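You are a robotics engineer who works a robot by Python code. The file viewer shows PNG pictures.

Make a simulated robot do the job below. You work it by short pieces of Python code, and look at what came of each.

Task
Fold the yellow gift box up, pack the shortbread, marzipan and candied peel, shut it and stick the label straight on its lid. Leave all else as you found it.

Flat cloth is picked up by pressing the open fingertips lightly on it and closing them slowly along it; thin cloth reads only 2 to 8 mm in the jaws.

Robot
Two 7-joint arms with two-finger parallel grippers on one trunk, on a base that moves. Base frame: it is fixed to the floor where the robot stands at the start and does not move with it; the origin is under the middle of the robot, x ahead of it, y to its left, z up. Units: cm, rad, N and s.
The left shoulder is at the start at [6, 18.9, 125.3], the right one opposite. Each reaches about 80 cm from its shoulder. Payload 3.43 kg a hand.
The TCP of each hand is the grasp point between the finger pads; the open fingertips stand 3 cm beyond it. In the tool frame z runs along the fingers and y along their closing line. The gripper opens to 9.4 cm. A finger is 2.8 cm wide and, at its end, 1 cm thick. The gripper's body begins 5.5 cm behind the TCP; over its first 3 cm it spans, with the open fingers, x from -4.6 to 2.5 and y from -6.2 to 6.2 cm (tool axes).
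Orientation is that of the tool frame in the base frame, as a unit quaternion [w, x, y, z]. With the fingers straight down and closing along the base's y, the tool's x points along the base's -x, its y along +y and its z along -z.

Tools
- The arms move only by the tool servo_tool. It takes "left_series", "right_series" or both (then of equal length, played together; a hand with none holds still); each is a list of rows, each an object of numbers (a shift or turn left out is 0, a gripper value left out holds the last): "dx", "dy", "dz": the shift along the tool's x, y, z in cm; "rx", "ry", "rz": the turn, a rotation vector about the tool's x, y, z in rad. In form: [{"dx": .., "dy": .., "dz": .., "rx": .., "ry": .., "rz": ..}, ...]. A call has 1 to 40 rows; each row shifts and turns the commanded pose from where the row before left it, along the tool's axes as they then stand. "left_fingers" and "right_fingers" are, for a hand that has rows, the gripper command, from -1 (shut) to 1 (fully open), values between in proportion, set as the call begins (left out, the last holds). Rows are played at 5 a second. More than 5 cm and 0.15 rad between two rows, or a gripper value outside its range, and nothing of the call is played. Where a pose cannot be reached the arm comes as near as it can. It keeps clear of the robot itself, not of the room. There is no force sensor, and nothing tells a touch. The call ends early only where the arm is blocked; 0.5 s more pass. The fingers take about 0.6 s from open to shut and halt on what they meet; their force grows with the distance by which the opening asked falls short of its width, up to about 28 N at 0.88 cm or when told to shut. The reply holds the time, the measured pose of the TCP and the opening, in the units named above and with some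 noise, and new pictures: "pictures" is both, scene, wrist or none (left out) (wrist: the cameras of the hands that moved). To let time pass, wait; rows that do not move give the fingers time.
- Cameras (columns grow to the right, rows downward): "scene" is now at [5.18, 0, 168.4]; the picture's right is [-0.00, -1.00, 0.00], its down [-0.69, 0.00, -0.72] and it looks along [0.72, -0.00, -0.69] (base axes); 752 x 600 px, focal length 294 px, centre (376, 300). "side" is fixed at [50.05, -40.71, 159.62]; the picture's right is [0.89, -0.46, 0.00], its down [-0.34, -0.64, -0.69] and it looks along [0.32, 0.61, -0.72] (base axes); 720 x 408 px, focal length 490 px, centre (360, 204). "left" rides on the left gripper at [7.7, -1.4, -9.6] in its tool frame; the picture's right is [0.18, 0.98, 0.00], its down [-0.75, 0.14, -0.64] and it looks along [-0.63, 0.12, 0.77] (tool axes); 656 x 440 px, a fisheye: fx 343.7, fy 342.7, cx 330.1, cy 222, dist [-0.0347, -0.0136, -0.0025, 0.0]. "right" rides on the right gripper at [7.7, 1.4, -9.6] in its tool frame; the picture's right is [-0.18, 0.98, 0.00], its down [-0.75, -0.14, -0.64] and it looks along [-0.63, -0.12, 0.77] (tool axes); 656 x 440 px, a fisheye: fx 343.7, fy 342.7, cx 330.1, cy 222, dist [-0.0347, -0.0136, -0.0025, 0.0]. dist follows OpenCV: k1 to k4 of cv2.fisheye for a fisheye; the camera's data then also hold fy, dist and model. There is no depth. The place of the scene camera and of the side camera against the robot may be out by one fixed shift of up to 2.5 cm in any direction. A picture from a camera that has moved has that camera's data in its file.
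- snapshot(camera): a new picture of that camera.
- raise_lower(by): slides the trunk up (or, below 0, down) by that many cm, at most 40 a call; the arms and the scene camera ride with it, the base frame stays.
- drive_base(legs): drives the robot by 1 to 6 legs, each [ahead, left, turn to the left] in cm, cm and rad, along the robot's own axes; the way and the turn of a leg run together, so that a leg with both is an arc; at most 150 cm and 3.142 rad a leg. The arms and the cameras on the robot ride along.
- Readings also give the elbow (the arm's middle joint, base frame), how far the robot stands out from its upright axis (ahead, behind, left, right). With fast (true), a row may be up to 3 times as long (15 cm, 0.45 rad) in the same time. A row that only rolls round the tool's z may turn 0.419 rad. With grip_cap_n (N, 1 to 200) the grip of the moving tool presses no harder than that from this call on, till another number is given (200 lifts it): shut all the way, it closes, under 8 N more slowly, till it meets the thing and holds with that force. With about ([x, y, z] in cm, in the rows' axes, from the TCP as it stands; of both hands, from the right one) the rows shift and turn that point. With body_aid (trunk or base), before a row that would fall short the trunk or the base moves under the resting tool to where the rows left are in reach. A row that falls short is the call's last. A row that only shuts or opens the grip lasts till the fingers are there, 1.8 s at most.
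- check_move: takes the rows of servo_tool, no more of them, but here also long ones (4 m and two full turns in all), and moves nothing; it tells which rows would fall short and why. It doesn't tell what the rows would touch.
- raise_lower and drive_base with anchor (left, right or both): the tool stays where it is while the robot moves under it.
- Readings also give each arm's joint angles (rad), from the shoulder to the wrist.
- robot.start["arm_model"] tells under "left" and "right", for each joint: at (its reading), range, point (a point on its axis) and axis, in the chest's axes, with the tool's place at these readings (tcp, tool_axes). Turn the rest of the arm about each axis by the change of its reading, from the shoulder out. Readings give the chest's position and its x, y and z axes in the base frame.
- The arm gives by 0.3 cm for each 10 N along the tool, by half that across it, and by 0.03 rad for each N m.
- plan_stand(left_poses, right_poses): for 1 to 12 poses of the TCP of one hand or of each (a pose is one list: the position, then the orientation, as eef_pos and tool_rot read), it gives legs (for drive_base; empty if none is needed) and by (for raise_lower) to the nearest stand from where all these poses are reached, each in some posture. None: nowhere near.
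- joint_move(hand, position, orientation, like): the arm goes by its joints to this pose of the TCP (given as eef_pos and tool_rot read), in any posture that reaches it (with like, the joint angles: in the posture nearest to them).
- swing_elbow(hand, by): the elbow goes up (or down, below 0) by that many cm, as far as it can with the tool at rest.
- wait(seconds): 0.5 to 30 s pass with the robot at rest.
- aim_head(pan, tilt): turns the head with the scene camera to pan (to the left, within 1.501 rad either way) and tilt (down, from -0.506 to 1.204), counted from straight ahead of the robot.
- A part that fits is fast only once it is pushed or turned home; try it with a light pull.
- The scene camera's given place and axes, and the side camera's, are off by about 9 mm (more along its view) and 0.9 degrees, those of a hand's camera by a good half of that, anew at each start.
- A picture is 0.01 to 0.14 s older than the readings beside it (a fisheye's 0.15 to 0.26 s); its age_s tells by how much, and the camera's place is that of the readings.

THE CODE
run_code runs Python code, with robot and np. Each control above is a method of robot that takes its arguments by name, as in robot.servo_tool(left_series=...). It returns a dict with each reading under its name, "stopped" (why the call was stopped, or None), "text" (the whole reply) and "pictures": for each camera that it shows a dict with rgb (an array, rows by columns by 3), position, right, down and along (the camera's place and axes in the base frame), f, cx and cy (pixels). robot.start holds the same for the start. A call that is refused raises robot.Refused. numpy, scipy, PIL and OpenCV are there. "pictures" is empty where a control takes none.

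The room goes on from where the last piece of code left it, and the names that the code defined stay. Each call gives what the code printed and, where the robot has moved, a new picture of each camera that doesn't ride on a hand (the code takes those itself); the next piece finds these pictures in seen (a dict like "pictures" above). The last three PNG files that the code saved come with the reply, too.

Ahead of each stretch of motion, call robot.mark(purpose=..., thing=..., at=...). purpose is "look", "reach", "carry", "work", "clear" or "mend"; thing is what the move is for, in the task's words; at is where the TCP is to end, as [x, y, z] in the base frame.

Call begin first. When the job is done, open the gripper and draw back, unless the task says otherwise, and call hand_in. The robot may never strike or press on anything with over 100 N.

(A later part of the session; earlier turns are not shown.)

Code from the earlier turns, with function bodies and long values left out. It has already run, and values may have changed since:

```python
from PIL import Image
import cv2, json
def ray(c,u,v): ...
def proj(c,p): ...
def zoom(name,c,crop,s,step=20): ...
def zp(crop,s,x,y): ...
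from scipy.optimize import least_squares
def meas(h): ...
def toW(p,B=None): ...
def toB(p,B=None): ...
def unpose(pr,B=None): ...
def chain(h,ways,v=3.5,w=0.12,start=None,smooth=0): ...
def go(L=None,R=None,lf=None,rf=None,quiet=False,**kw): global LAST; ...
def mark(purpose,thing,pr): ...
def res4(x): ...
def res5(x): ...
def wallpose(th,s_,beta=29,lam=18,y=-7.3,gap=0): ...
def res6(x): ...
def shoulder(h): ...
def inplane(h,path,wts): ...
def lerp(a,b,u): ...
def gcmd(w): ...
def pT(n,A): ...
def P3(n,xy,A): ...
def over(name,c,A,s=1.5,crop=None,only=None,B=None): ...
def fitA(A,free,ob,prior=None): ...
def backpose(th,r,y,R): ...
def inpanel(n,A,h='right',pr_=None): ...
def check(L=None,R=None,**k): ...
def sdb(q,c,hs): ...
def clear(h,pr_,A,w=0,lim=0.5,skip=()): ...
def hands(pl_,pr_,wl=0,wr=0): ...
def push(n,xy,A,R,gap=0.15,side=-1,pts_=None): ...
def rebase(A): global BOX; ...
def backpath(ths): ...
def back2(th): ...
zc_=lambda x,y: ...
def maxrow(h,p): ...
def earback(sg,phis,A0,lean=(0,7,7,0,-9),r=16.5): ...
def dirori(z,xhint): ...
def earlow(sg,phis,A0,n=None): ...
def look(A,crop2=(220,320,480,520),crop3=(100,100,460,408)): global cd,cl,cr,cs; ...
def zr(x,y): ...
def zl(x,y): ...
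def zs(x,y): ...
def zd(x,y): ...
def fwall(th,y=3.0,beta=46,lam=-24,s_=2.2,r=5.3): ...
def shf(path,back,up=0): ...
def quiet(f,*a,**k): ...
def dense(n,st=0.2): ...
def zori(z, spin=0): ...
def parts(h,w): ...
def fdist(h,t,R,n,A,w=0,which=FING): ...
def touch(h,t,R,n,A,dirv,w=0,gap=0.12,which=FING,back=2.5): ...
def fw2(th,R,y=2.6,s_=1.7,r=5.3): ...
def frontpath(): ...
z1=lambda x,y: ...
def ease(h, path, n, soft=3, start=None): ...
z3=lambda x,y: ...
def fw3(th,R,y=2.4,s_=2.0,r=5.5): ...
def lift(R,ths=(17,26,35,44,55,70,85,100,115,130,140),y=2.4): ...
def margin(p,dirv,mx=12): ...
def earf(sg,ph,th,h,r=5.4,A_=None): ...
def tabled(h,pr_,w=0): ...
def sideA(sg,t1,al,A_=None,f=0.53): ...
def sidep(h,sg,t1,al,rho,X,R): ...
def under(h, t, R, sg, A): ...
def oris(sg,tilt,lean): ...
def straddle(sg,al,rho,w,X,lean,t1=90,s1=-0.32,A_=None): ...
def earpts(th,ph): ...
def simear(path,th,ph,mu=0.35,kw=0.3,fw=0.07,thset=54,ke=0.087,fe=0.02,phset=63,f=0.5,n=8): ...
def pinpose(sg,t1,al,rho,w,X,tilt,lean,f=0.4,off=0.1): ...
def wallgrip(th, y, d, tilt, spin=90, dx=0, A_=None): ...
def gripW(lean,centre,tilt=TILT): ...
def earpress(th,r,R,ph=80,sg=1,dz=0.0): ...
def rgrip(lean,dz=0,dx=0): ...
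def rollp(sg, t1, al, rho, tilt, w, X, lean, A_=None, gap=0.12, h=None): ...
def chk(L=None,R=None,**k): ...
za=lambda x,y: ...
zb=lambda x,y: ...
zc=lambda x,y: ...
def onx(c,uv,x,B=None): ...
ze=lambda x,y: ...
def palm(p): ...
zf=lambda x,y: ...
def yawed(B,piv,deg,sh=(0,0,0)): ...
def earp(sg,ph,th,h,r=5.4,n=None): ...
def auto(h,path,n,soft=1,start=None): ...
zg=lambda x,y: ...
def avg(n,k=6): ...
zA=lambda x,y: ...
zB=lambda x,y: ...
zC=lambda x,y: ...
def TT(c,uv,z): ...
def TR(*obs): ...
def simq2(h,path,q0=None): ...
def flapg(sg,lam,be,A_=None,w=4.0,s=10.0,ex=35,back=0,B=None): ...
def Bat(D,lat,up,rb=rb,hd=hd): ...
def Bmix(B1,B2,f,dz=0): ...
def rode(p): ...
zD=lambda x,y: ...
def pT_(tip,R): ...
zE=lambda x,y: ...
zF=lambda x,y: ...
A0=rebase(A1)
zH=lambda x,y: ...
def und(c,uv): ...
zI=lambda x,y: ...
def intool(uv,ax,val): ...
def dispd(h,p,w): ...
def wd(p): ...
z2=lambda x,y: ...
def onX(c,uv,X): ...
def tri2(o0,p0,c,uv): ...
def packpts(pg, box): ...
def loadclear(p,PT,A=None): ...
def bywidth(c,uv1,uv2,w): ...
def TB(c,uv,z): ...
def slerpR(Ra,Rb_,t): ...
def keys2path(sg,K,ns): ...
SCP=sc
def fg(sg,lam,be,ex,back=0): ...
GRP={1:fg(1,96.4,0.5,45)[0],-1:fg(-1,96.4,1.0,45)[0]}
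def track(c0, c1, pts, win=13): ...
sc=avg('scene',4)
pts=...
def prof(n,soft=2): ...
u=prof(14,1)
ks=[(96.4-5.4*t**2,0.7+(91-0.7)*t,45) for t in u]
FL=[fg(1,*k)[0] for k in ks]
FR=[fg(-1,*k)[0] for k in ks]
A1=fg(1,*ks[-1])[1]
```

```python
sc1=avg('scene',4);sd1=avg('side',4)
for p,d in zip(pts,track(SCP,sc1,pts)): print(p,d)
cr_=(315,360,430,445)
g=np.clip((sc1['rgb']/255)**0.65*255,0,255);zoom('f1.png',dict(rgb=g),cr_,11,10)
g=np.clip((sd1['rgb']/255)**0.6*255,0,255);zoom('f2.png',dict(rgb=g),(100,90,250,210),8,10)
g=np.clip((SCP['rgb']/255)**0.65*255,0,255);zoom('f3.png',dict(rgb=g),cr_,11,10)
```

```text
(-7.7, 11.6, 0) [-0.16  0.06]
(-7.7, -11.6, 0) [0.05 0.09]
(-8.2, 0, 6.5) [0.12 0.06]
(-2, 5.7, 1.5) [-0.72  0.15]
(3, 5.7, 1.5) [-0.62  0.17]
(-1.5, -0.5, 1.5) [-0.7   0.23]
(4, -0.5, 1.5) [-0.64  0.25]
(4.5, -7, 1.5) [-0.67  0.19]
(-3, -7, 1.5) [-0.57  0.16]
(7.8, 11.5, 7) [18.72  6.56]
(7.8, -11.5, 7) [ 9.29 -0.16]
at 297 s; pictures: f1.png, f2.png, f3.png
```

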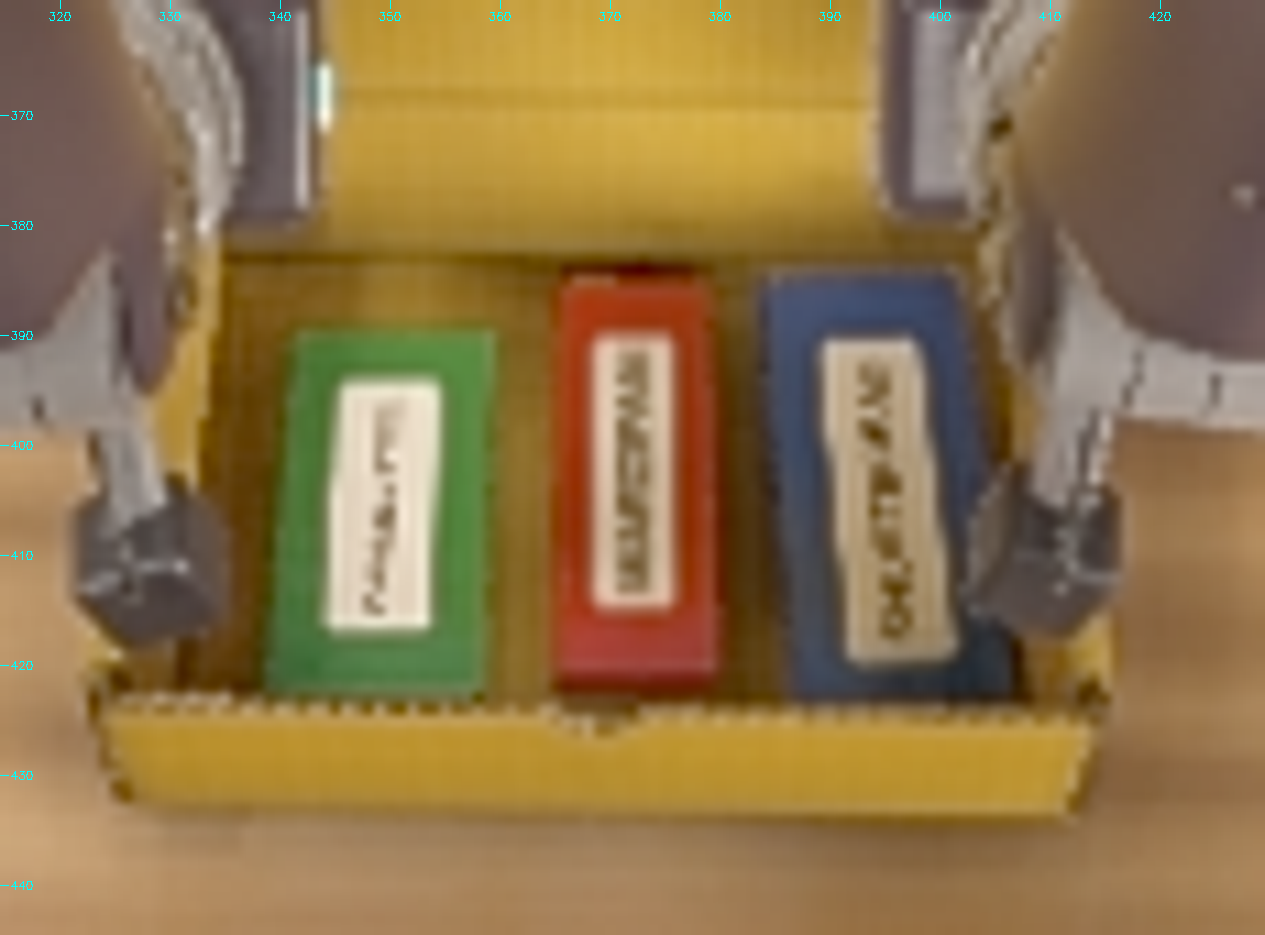

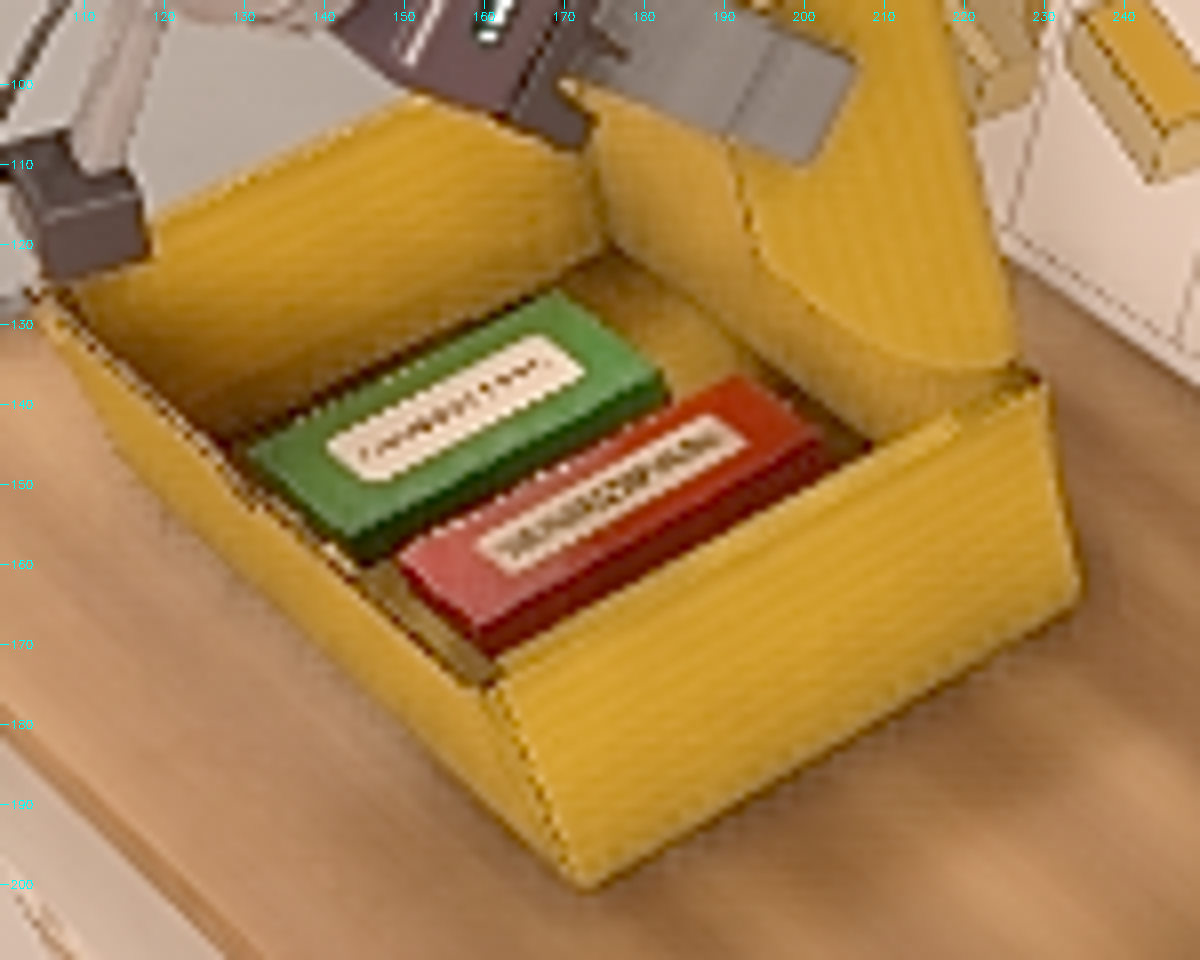

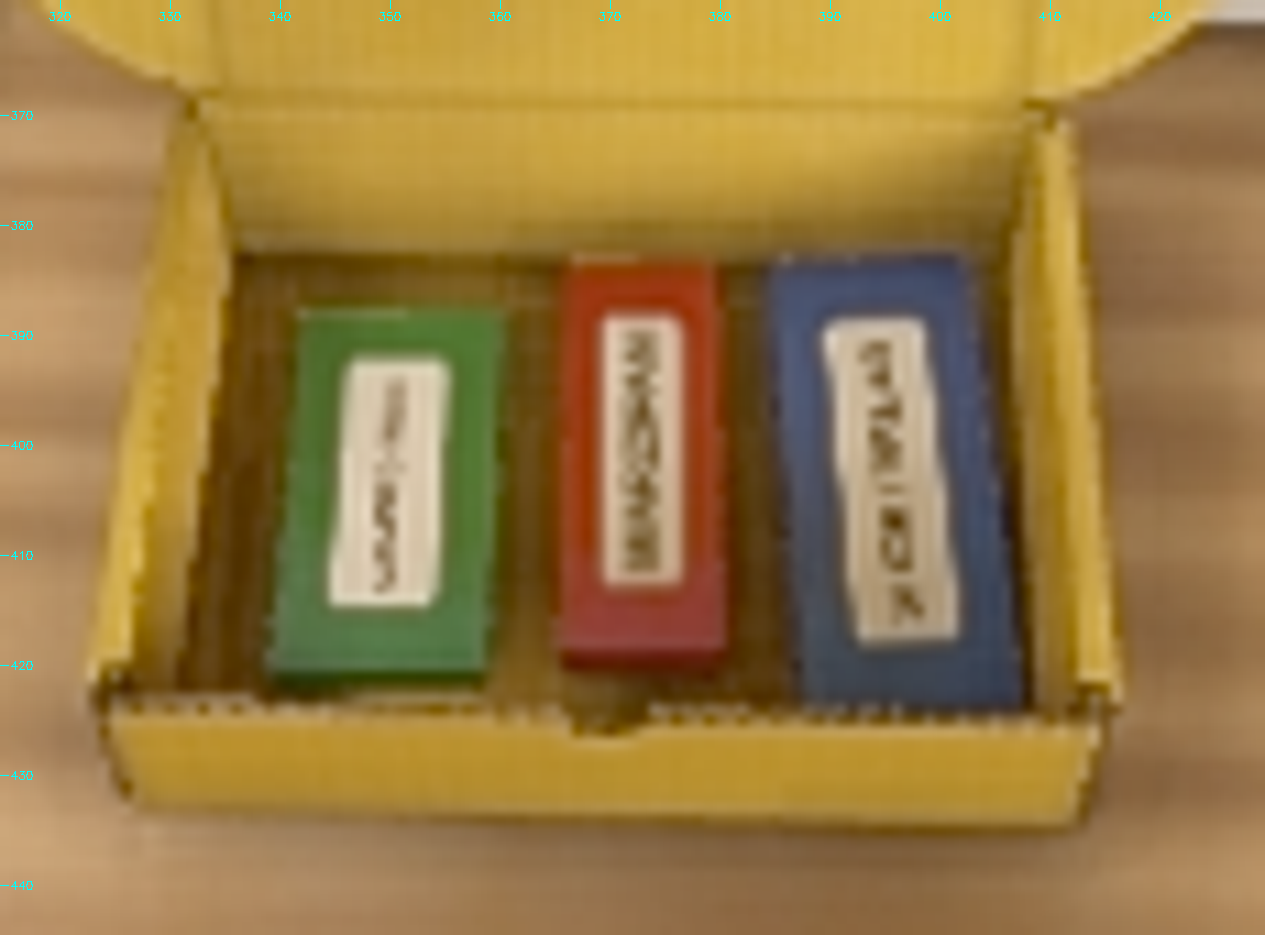

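```python
print([TB(sc1,zp(cr_,11,*xy),1.5) for xy in [(762,270),(955,268),(822,340),(955,660),(848,660)]])
u=prof(7,1)
ks=[(91-19*t,91,45-12*t) for t in u]
FL=[fg(1,*k)[0] for k in ks];FR=[fg(-1,*k)[0] for k in ks]
mark('work','lid of the gift box',FL[-1])
go(L=FL,R=FR,grip_cap_n=10)
A1=fg(1,*ks[-1])[1]
look(A1,crop2=(280,300,460,450),crop3=(60,0,300,220))
sc2=avg('scene',3)
for p,d in zip(pts[:9],track(sc1,sc2,pts[:9])): print(p,d)
```

```text
[array([ 6.41, -4.06,  1.5 ]), array([ 6.52, -9.4 ,  1.5 ]), array([ 4.3 , -5.65,  1.5 ]), array([-4.52, -8.72,  1.5 ]), array([-4.54, -6.02,  1.5 ])]
left tip [ 0.72 10.62 15.06] err [-0.31 -0.    0.11] rot [-0.  -0.6  0.6] open 0.28 q [-0.37  0.51  0.66  2.11  0.36 -1.03  0.07]
right tip [  0.99 -10.48  15.15] err [-0.05  0.15  0.2 ] rot [-0.2 -0.5 -0.2] open 0.25 q [-0.38  0.38  0.84  1.99  0.38 -0.96  0.03]
(-7.7, 11.6, 0) [-0.22  5.01]
(-7.7, -11.6, 0) [-0.43  2.61]
(-8.2, 0, 6.5) [-0.4   0.19]
(-2, 5.7, 1.5) [-0.28  0.03]
(3, 5.7, 1.5) [-0.29  0.06]
(-1.5, -0.5, 1.5) [-0.17  0.01]
(4, -0.5, 1.5) [-0.19  0.  ]
(4.5, -7, 1.5) [-0.32  0.11]
(-3, -7, 1.5) [-0.34 -0.01]
at 299 s; pictures: scene, side, o1.png, o2.png, o3.png
```

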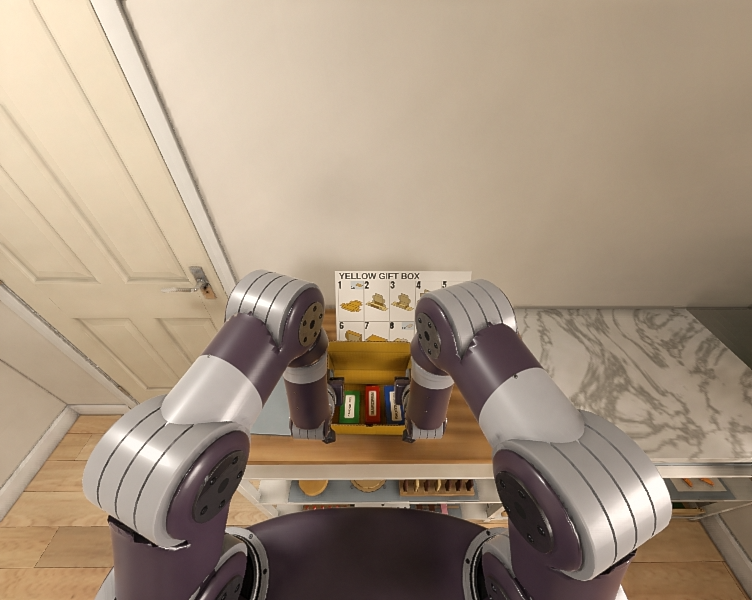

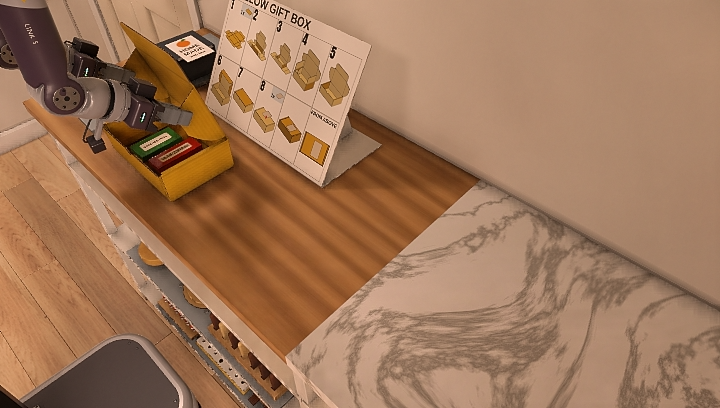

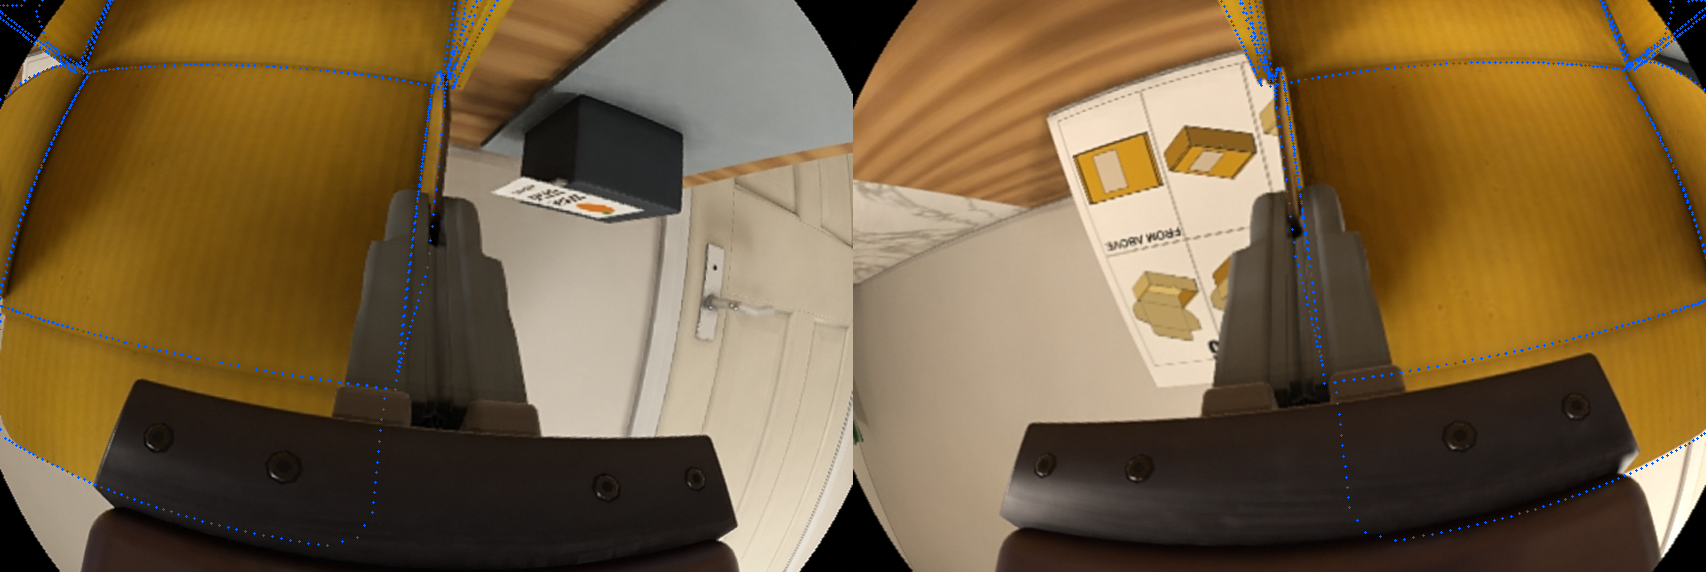

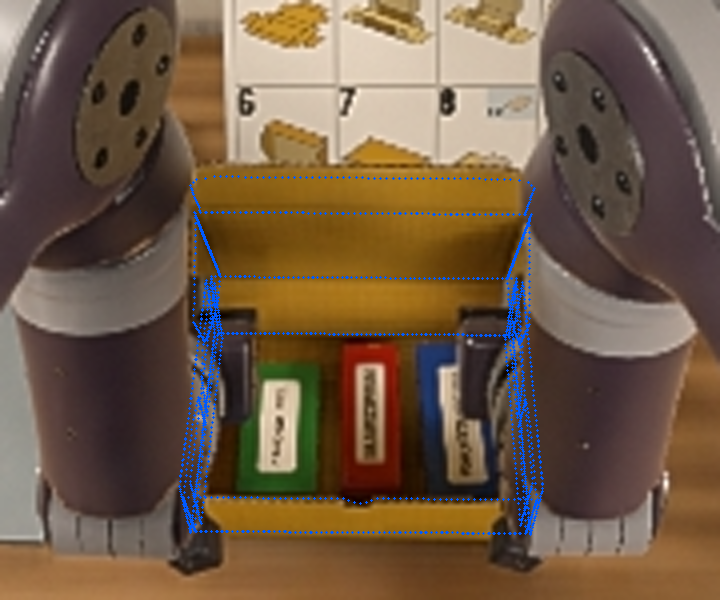

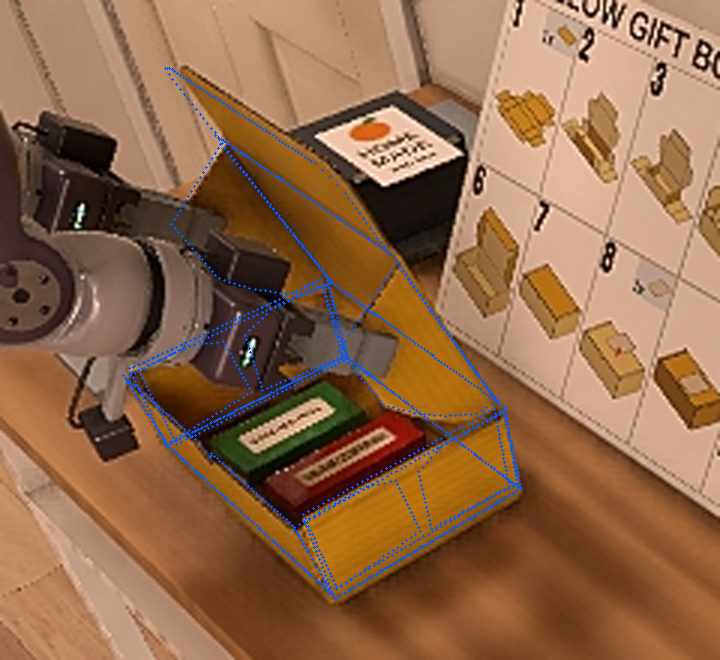

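```python
cl=avg('left',3);cr=avg('right',3)
gm=lambda c,g=0.7: dict(rgb=np.clip((np.asarray(c['rgb'],float)/255)**g*255,0,255))
zoom('f1.png',gm(cl),(280,0,400,120),8,10);zoom('f2.png',gm(cr),(270,0,390,120),8,10)
sd=avg('side',4);zoom('f3.png',gm(sd,0.6),(170,90,250,170),12,10)
```

```text
at 299 s; pictures: f1.png, f2.png, f3.png
```

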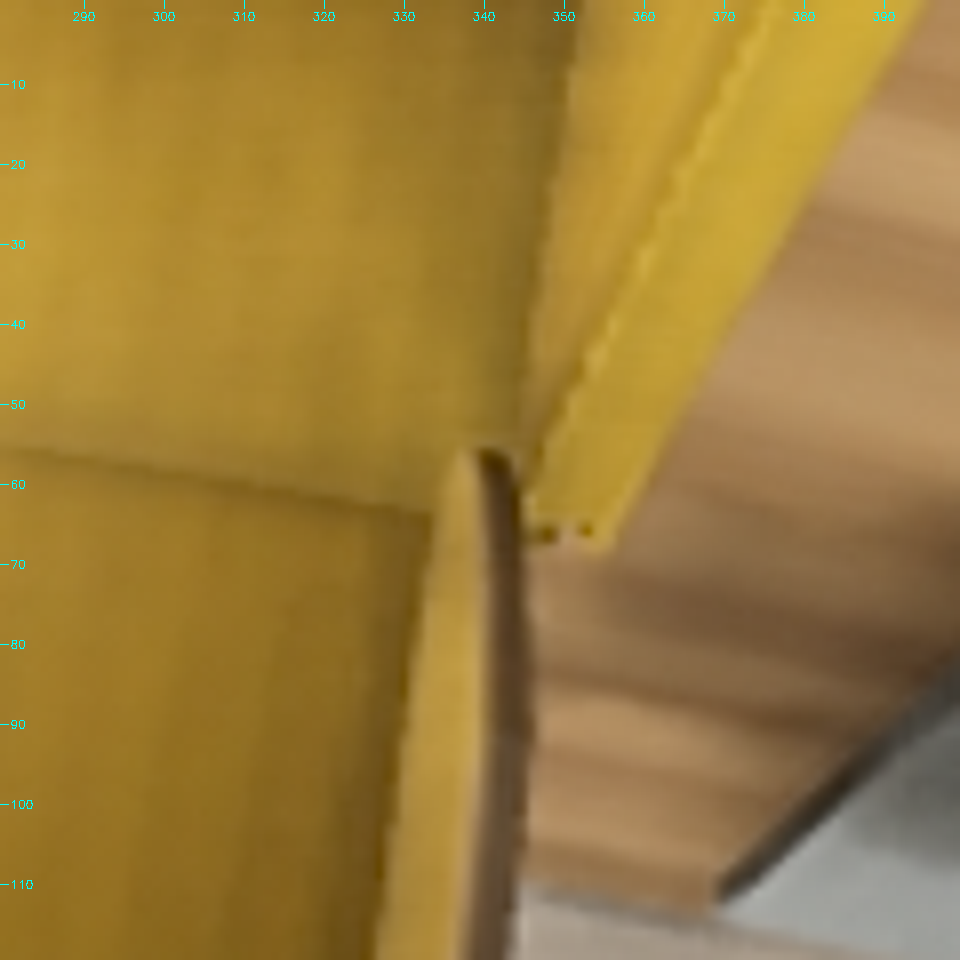

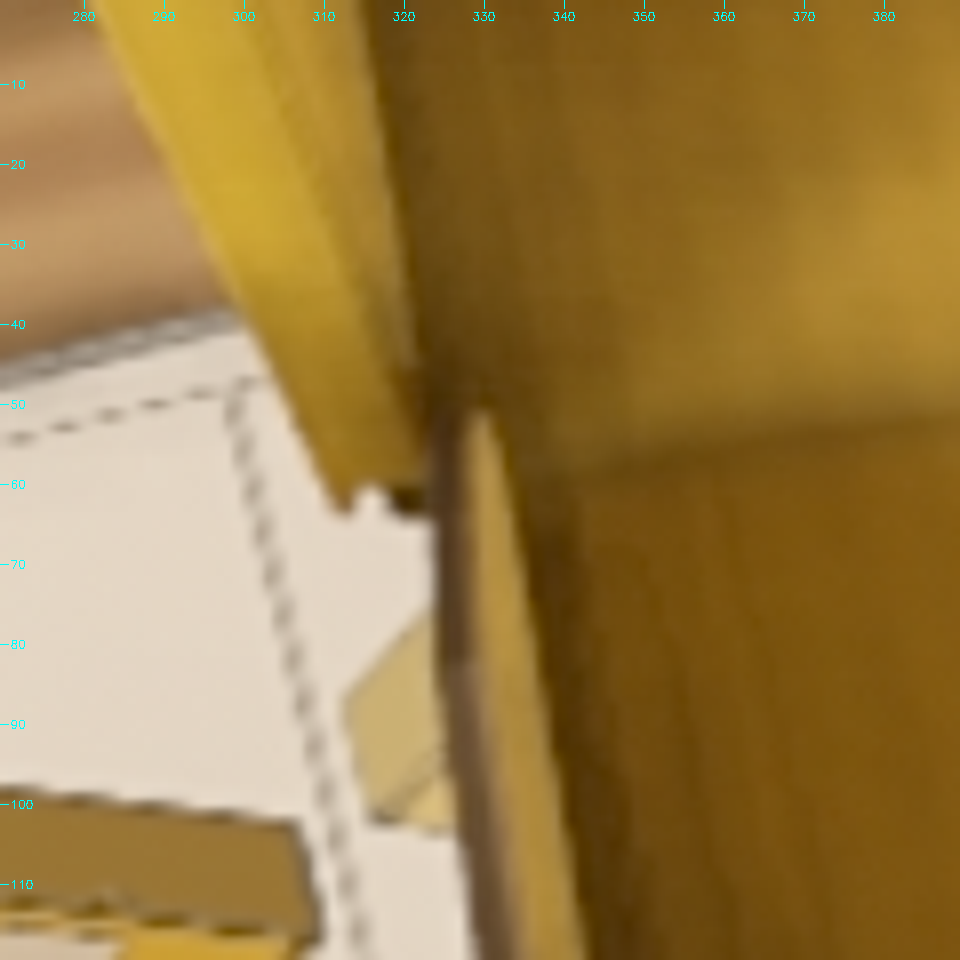

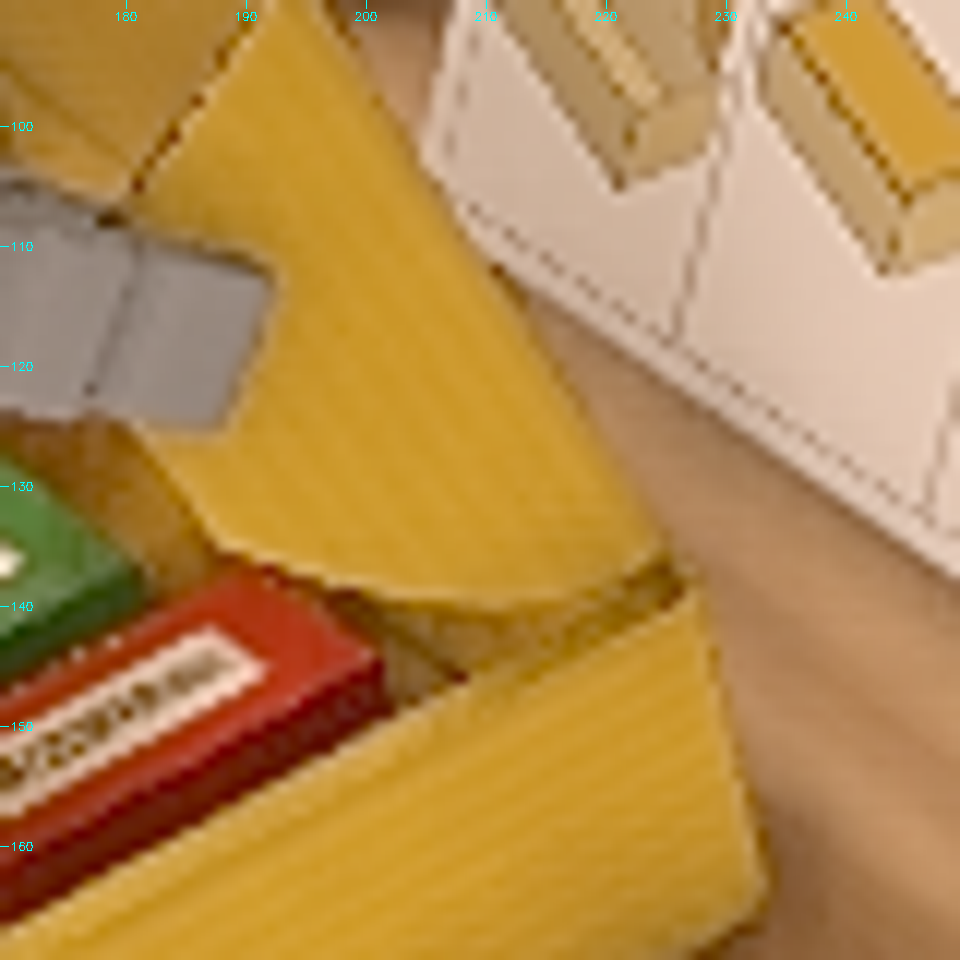

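```python
print([j['range'] for j in robot.start['arm_model']['left']['joints']] if 'joints' in robot.start['arm_model']['left'] else robot.start['arm_model']['left'].keys())
u=prof(9,1)
ks=[(72-32*t,91-1.0*t,33-28*t) for t in u]
FL=[fg(1,*k)[0] for k in ks];FR=[fg(-1,*k)[0] for k in ks]
print([clear('left',p,fg(1,*k)[1],0.3,1.0,skip=('flapL',)) for p,k in zip(FL,ks)][-3:])
print(simq2('left',FL)[0][-1].round(2),simq2('right',FR)[0][-1].round(2))
r=chk(L=FL,R=FR);print(type(r))
```

```text
dict_keys(['at', 'range', 'point', 'axis', 'slides', 'tcp', 'tool_axes'])
[[], [], ['blk/tuck 0.9']]
[-0.42  0.71  0.81  1.99  0.36 -1.3   0.15] [-0.43  0.57  1.    1.86  0.37 -1.23  0.13]
every row is in reach
<class 'str'>
at 299 s; pictures: scene, side
```

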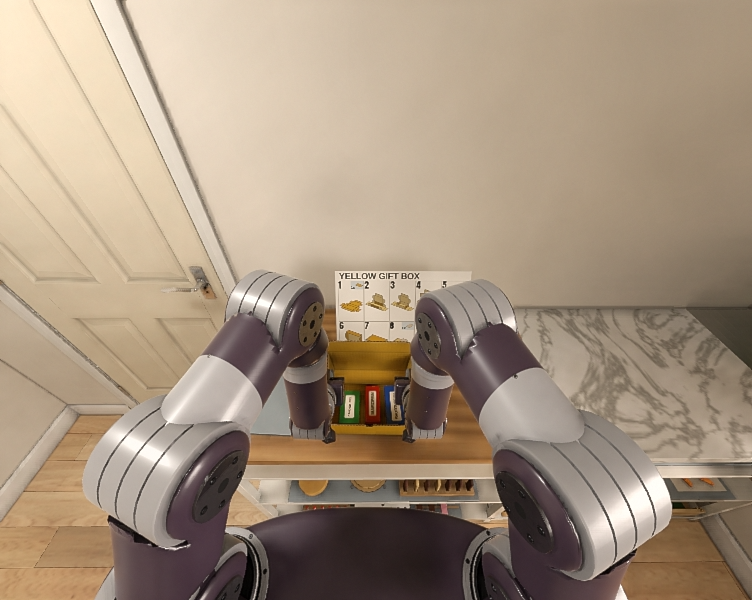

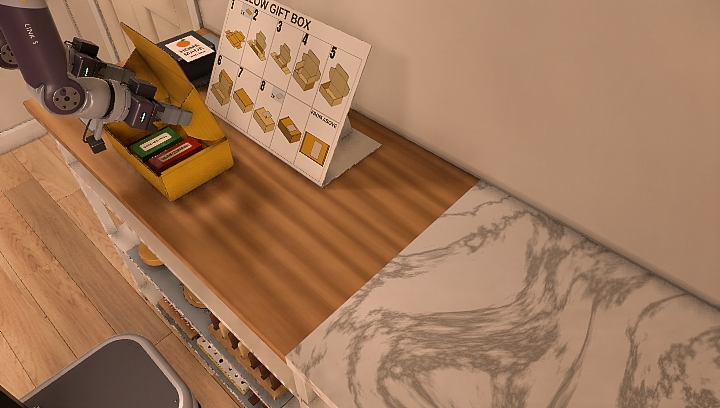

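```python
mark('work','lid of the gift box',FL[-1])
go(L=FL,R=FR)
A1=fg(1,*ks[-1])[1]
look(A1,crop2=(280,320,460,470),crop3=(60,20,300,220))
```

```text
left tip [-2.36 10.7   9.49] err [ 0.02 -0.    0.03] rot [ 0.  -0.3  0.5] open 0.29 q [-0.44  0.71  0.83  1.99  0.38 -1.32  0.17]
right tip [ -2.36 -10.64   9.57] err [0.02 0.06 0.11] rot [-0.3  0.  -0. ] open 0.25 q [-0.44  0.56  1.01  1.87  0.38 -1.24  0.13]
at 301 s; pictures: scene, side, o1.png, o2.png, o3.png
```

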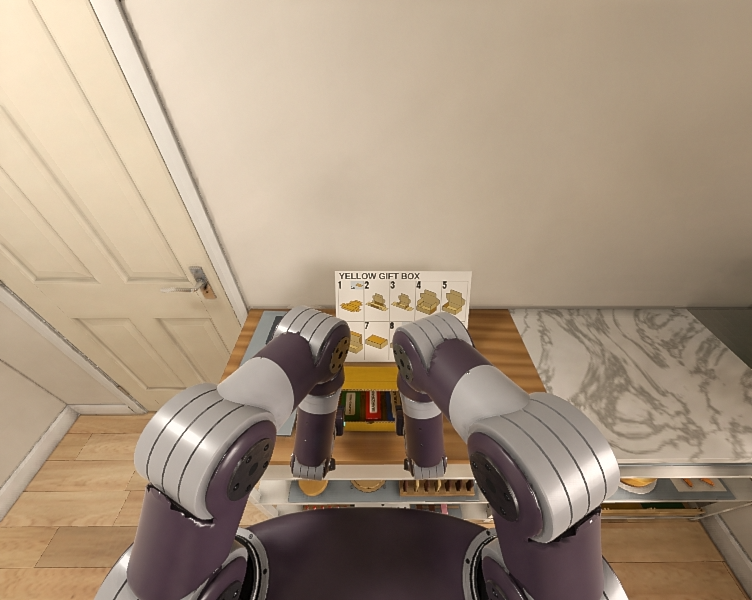

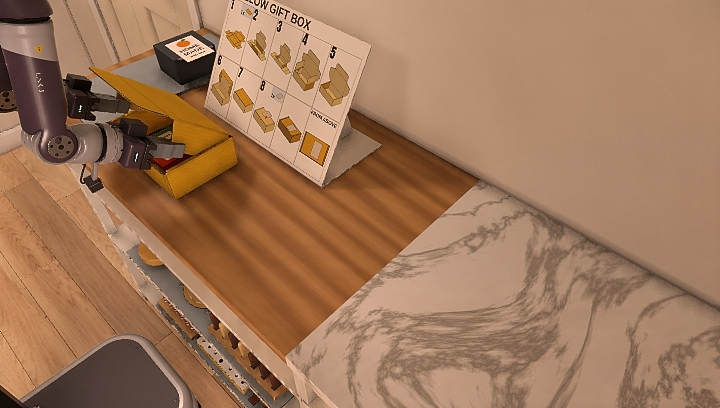

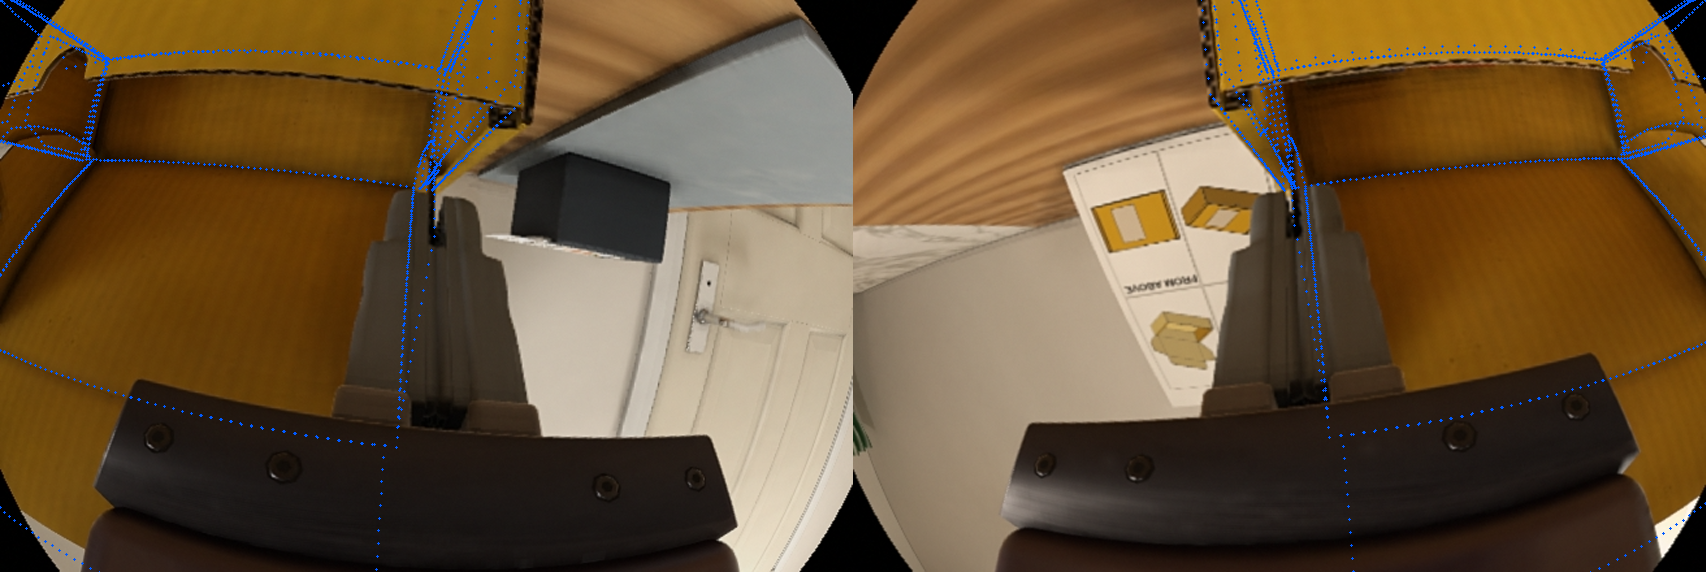

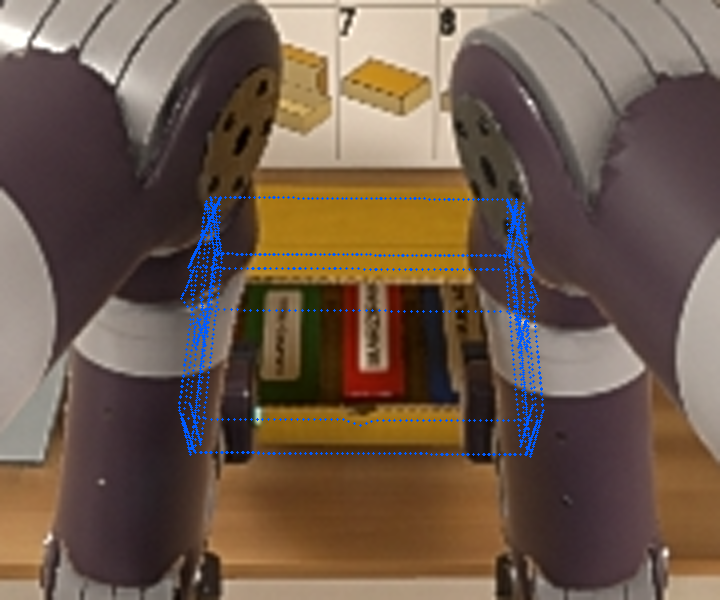

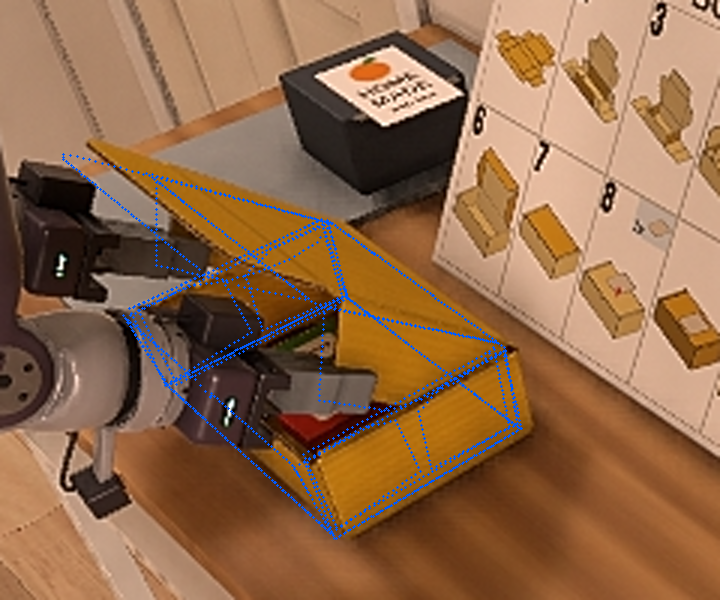

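```python
cl=avg('left',3);cr=avg('right',3);sd=avg('side',4);sc=avg('scene',3)
zoom('f1.png',gm(sd,0.65),(75,50,255,210),7,10)
a=np.hstack([cv2.resize(gm(c)['rgb'].astype(np.uint8)[0:330,x0:x0+460],None,fx=2,fy=2,interpolation=cv2.INTER_CUBIC) for c,x0 in ((cl,0),(cr,196))]);Image.fromarray(a).save('f2.png')
zoom('f3.png',gm(sc),(330,355,410,445),10,10)
```

```text
at 301 s; pictures: f1.png, f2.png, f3.png
```

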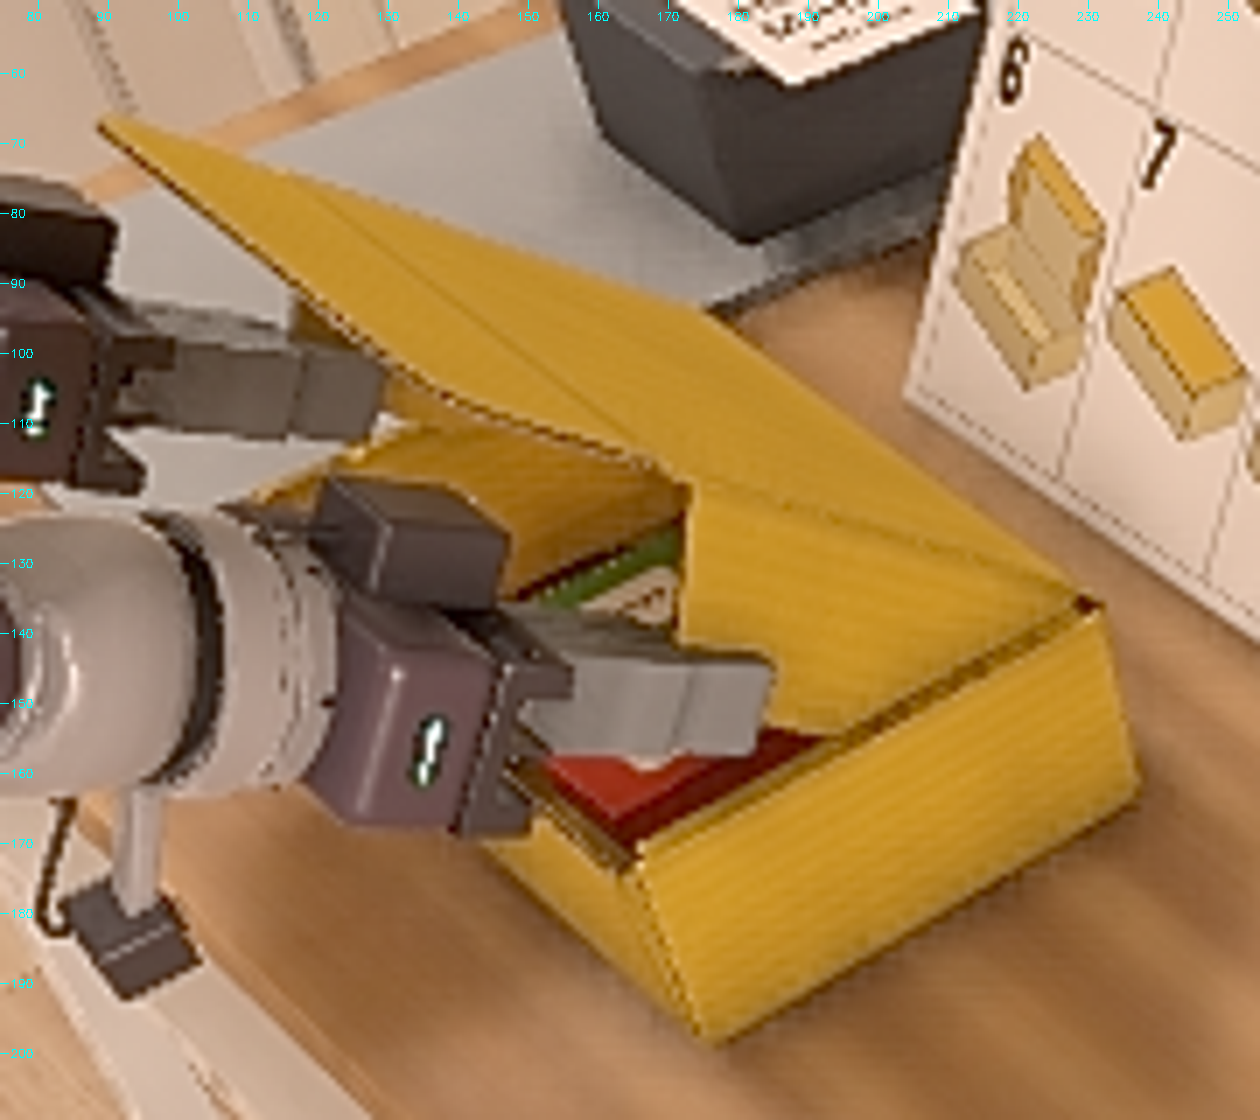

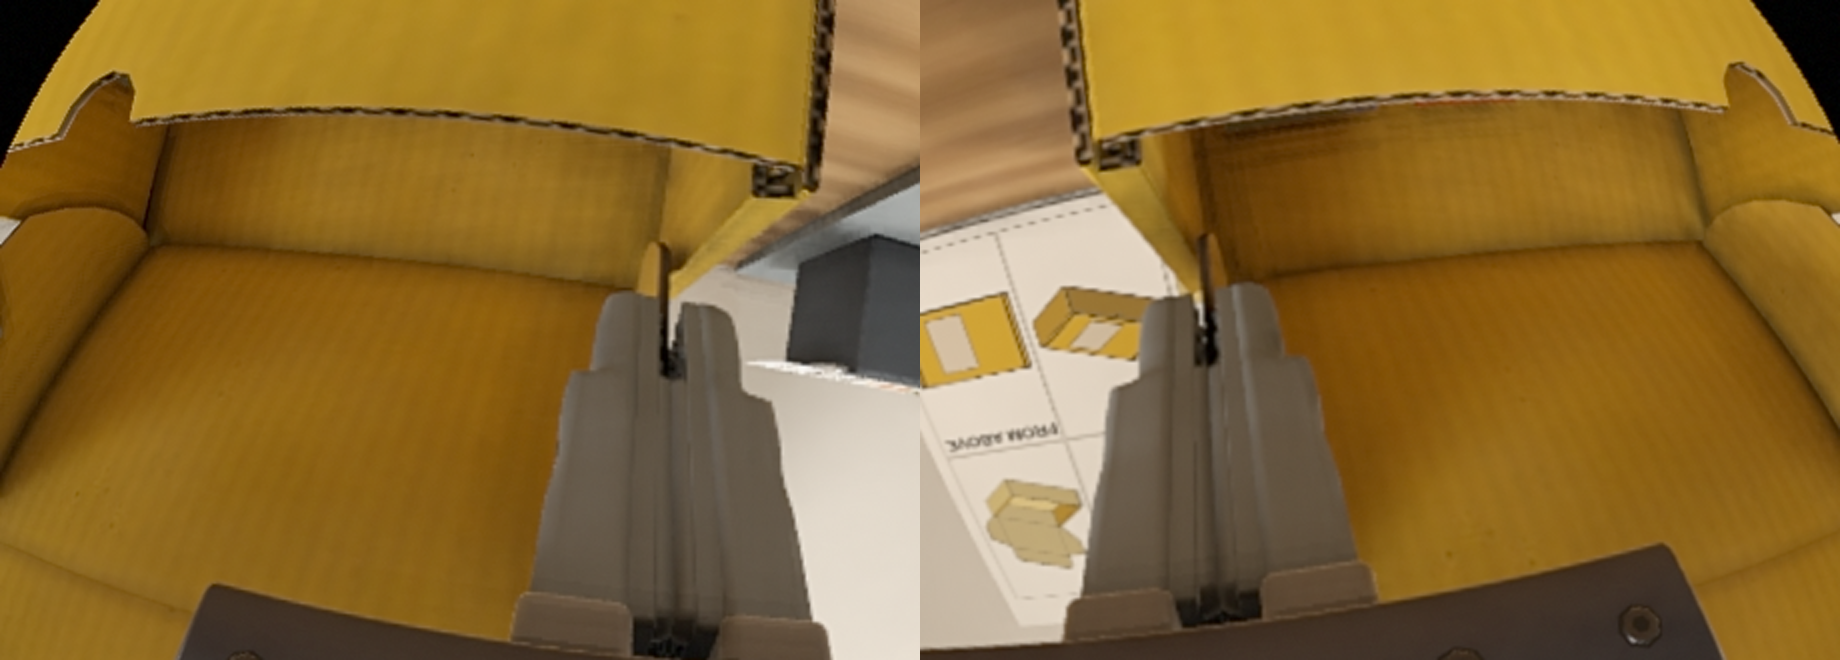

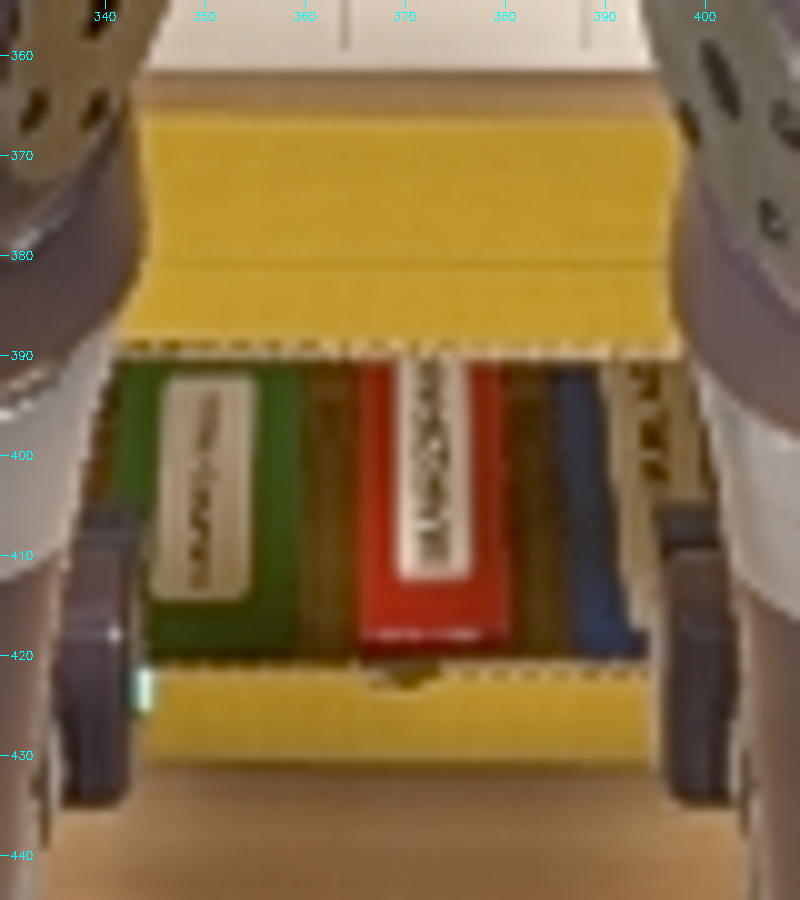

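```python
def fitL(A,free,ob,lines=()):
    def f(x):
        A2=dict(A,**dict(zip(free,x)));o=[]
        for c,n,xy,uv in ob: o+=list(proj(c,toW(P3(n,xy,A2)))-uv)
        for c,n,a,b,uv in lines:
            Q=proj(c,toW(P3(n,np.linspace(a,b,41),A2)));i=min(np.argmin(np.linalg.norm(Q-uv,axis=1)),39);d=Q[i+1]-Q[i];d/=np.linalg.norm(d);e=np.array(uv)-Q[i];o.append(d[0]*e[1]-d[1]*e[0])
        o+=[(x[i]-A.get(k,0))*(0.5 if k in'xyz' else 0.02) for i,k in enumerate(free)]
        return np.array(o)
    r_=least_squares(f,[A.get(k,0) for k in free],loss='soft_l1',f_scale=1.5,diff_step=None,x_scale=[0.2 if k in 'xyz' else 1 for k in free])
    A2=dict(A,**{k:round(float(v),2) for k,v in zip(free,r_.x)});print({k:A2[k] for k in free},'lam',round(180-A2['back']-A2['lid'],1),'res',r_.fun[:-len(free)].round(1));return A2
zs_=lambda x,y:zp((330,355,410,445),10,x,y);zr2=lambda x,y:(196+(x-920)/2-.5,y/2-.5);zd_=lambda x,y:zp((75,50,255,210),7,x,y)
ob=[(sc,'front',(-13.6,0),zs_(405,686)),(cl,'front',(-14.65,11.3),z2(800,168)),(cl,'front',(-13.6,0),z2(118,77)),(cl,'lid',(14.65,-10.6),z2(155,245)),(cr,'front',(-14.65,-11.3),zr2(1098,146)),(cr,'front',(-13.6,0),zr2(1740,67)),(cr,'lid',(14.65,10.6),zr2(1703,240)),
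 (sd,'lid',(29.4,-10.6),zd_(668,472)),(sd,'lid',(29.4,10.6),zd_(295,178)),(sd,'outR',(7.7,-18.7),zd_(1095,606))]
ln=[(sc,'base',(-7.7,-11),(-7.7,11),zs_(400,765)),(sc,'lid',(14.65,-10),(14.65,10),zs_(400,117)),(sc,'lid',(29.4,-10),(29.4,10),zs_(400,265)),(sc,'tuck',(35.9,-9),(35.9,9),zs_(400,355)),
 (cl,'lid',(29.4,-10),(29.4,10),z2(100,582)),(cr,'lid',(29.4,-10),(29.4,10),zr2(1760,565)),(sd,'tuck',(35.9,-9),(35.9,9),zd_(270,262)),(cl,'lid',(14.65,-10),(14.65,10),z2(400,260)),(cr,'lid',(14.65,-10),(14.65,10),zr2(1470,255))]
A2=fitL(A1,['x','y','yaw','lid','tuck','front','back'],ob,ln)
for h,n in (('left','flapL'),('right','flapR')):
    Rp,tp=pT(n,A2);t,R=unpose(meas(h));print(h,((t-tp)@Rp).round(2))
```

```text
{'x': 0.37, 'y': 0.19, 'yaw': 0.31, 'lid': 52.17, 'tuck': 0.8, 'front': 88.77, 'back': 84.51} lam 43.3 res [-0.9 -0.8 -8.8 -4.3 -0.6 -1.  -0.3  1.4 12.5 -1.9 -0.7  1.8 -0.2  2.3
 -1.1 -2.2 -4.7 -2.7 -2.5 -0.7  0.9  1.3  0.3 -0.3  0.4  0.6  0.3 -0.5
 -1.6]
left [24.41 16.21  0.08]
right [ 24.55 -16.22  -0.22]
at 301 s; pictures: none, as the robot has not moved
```

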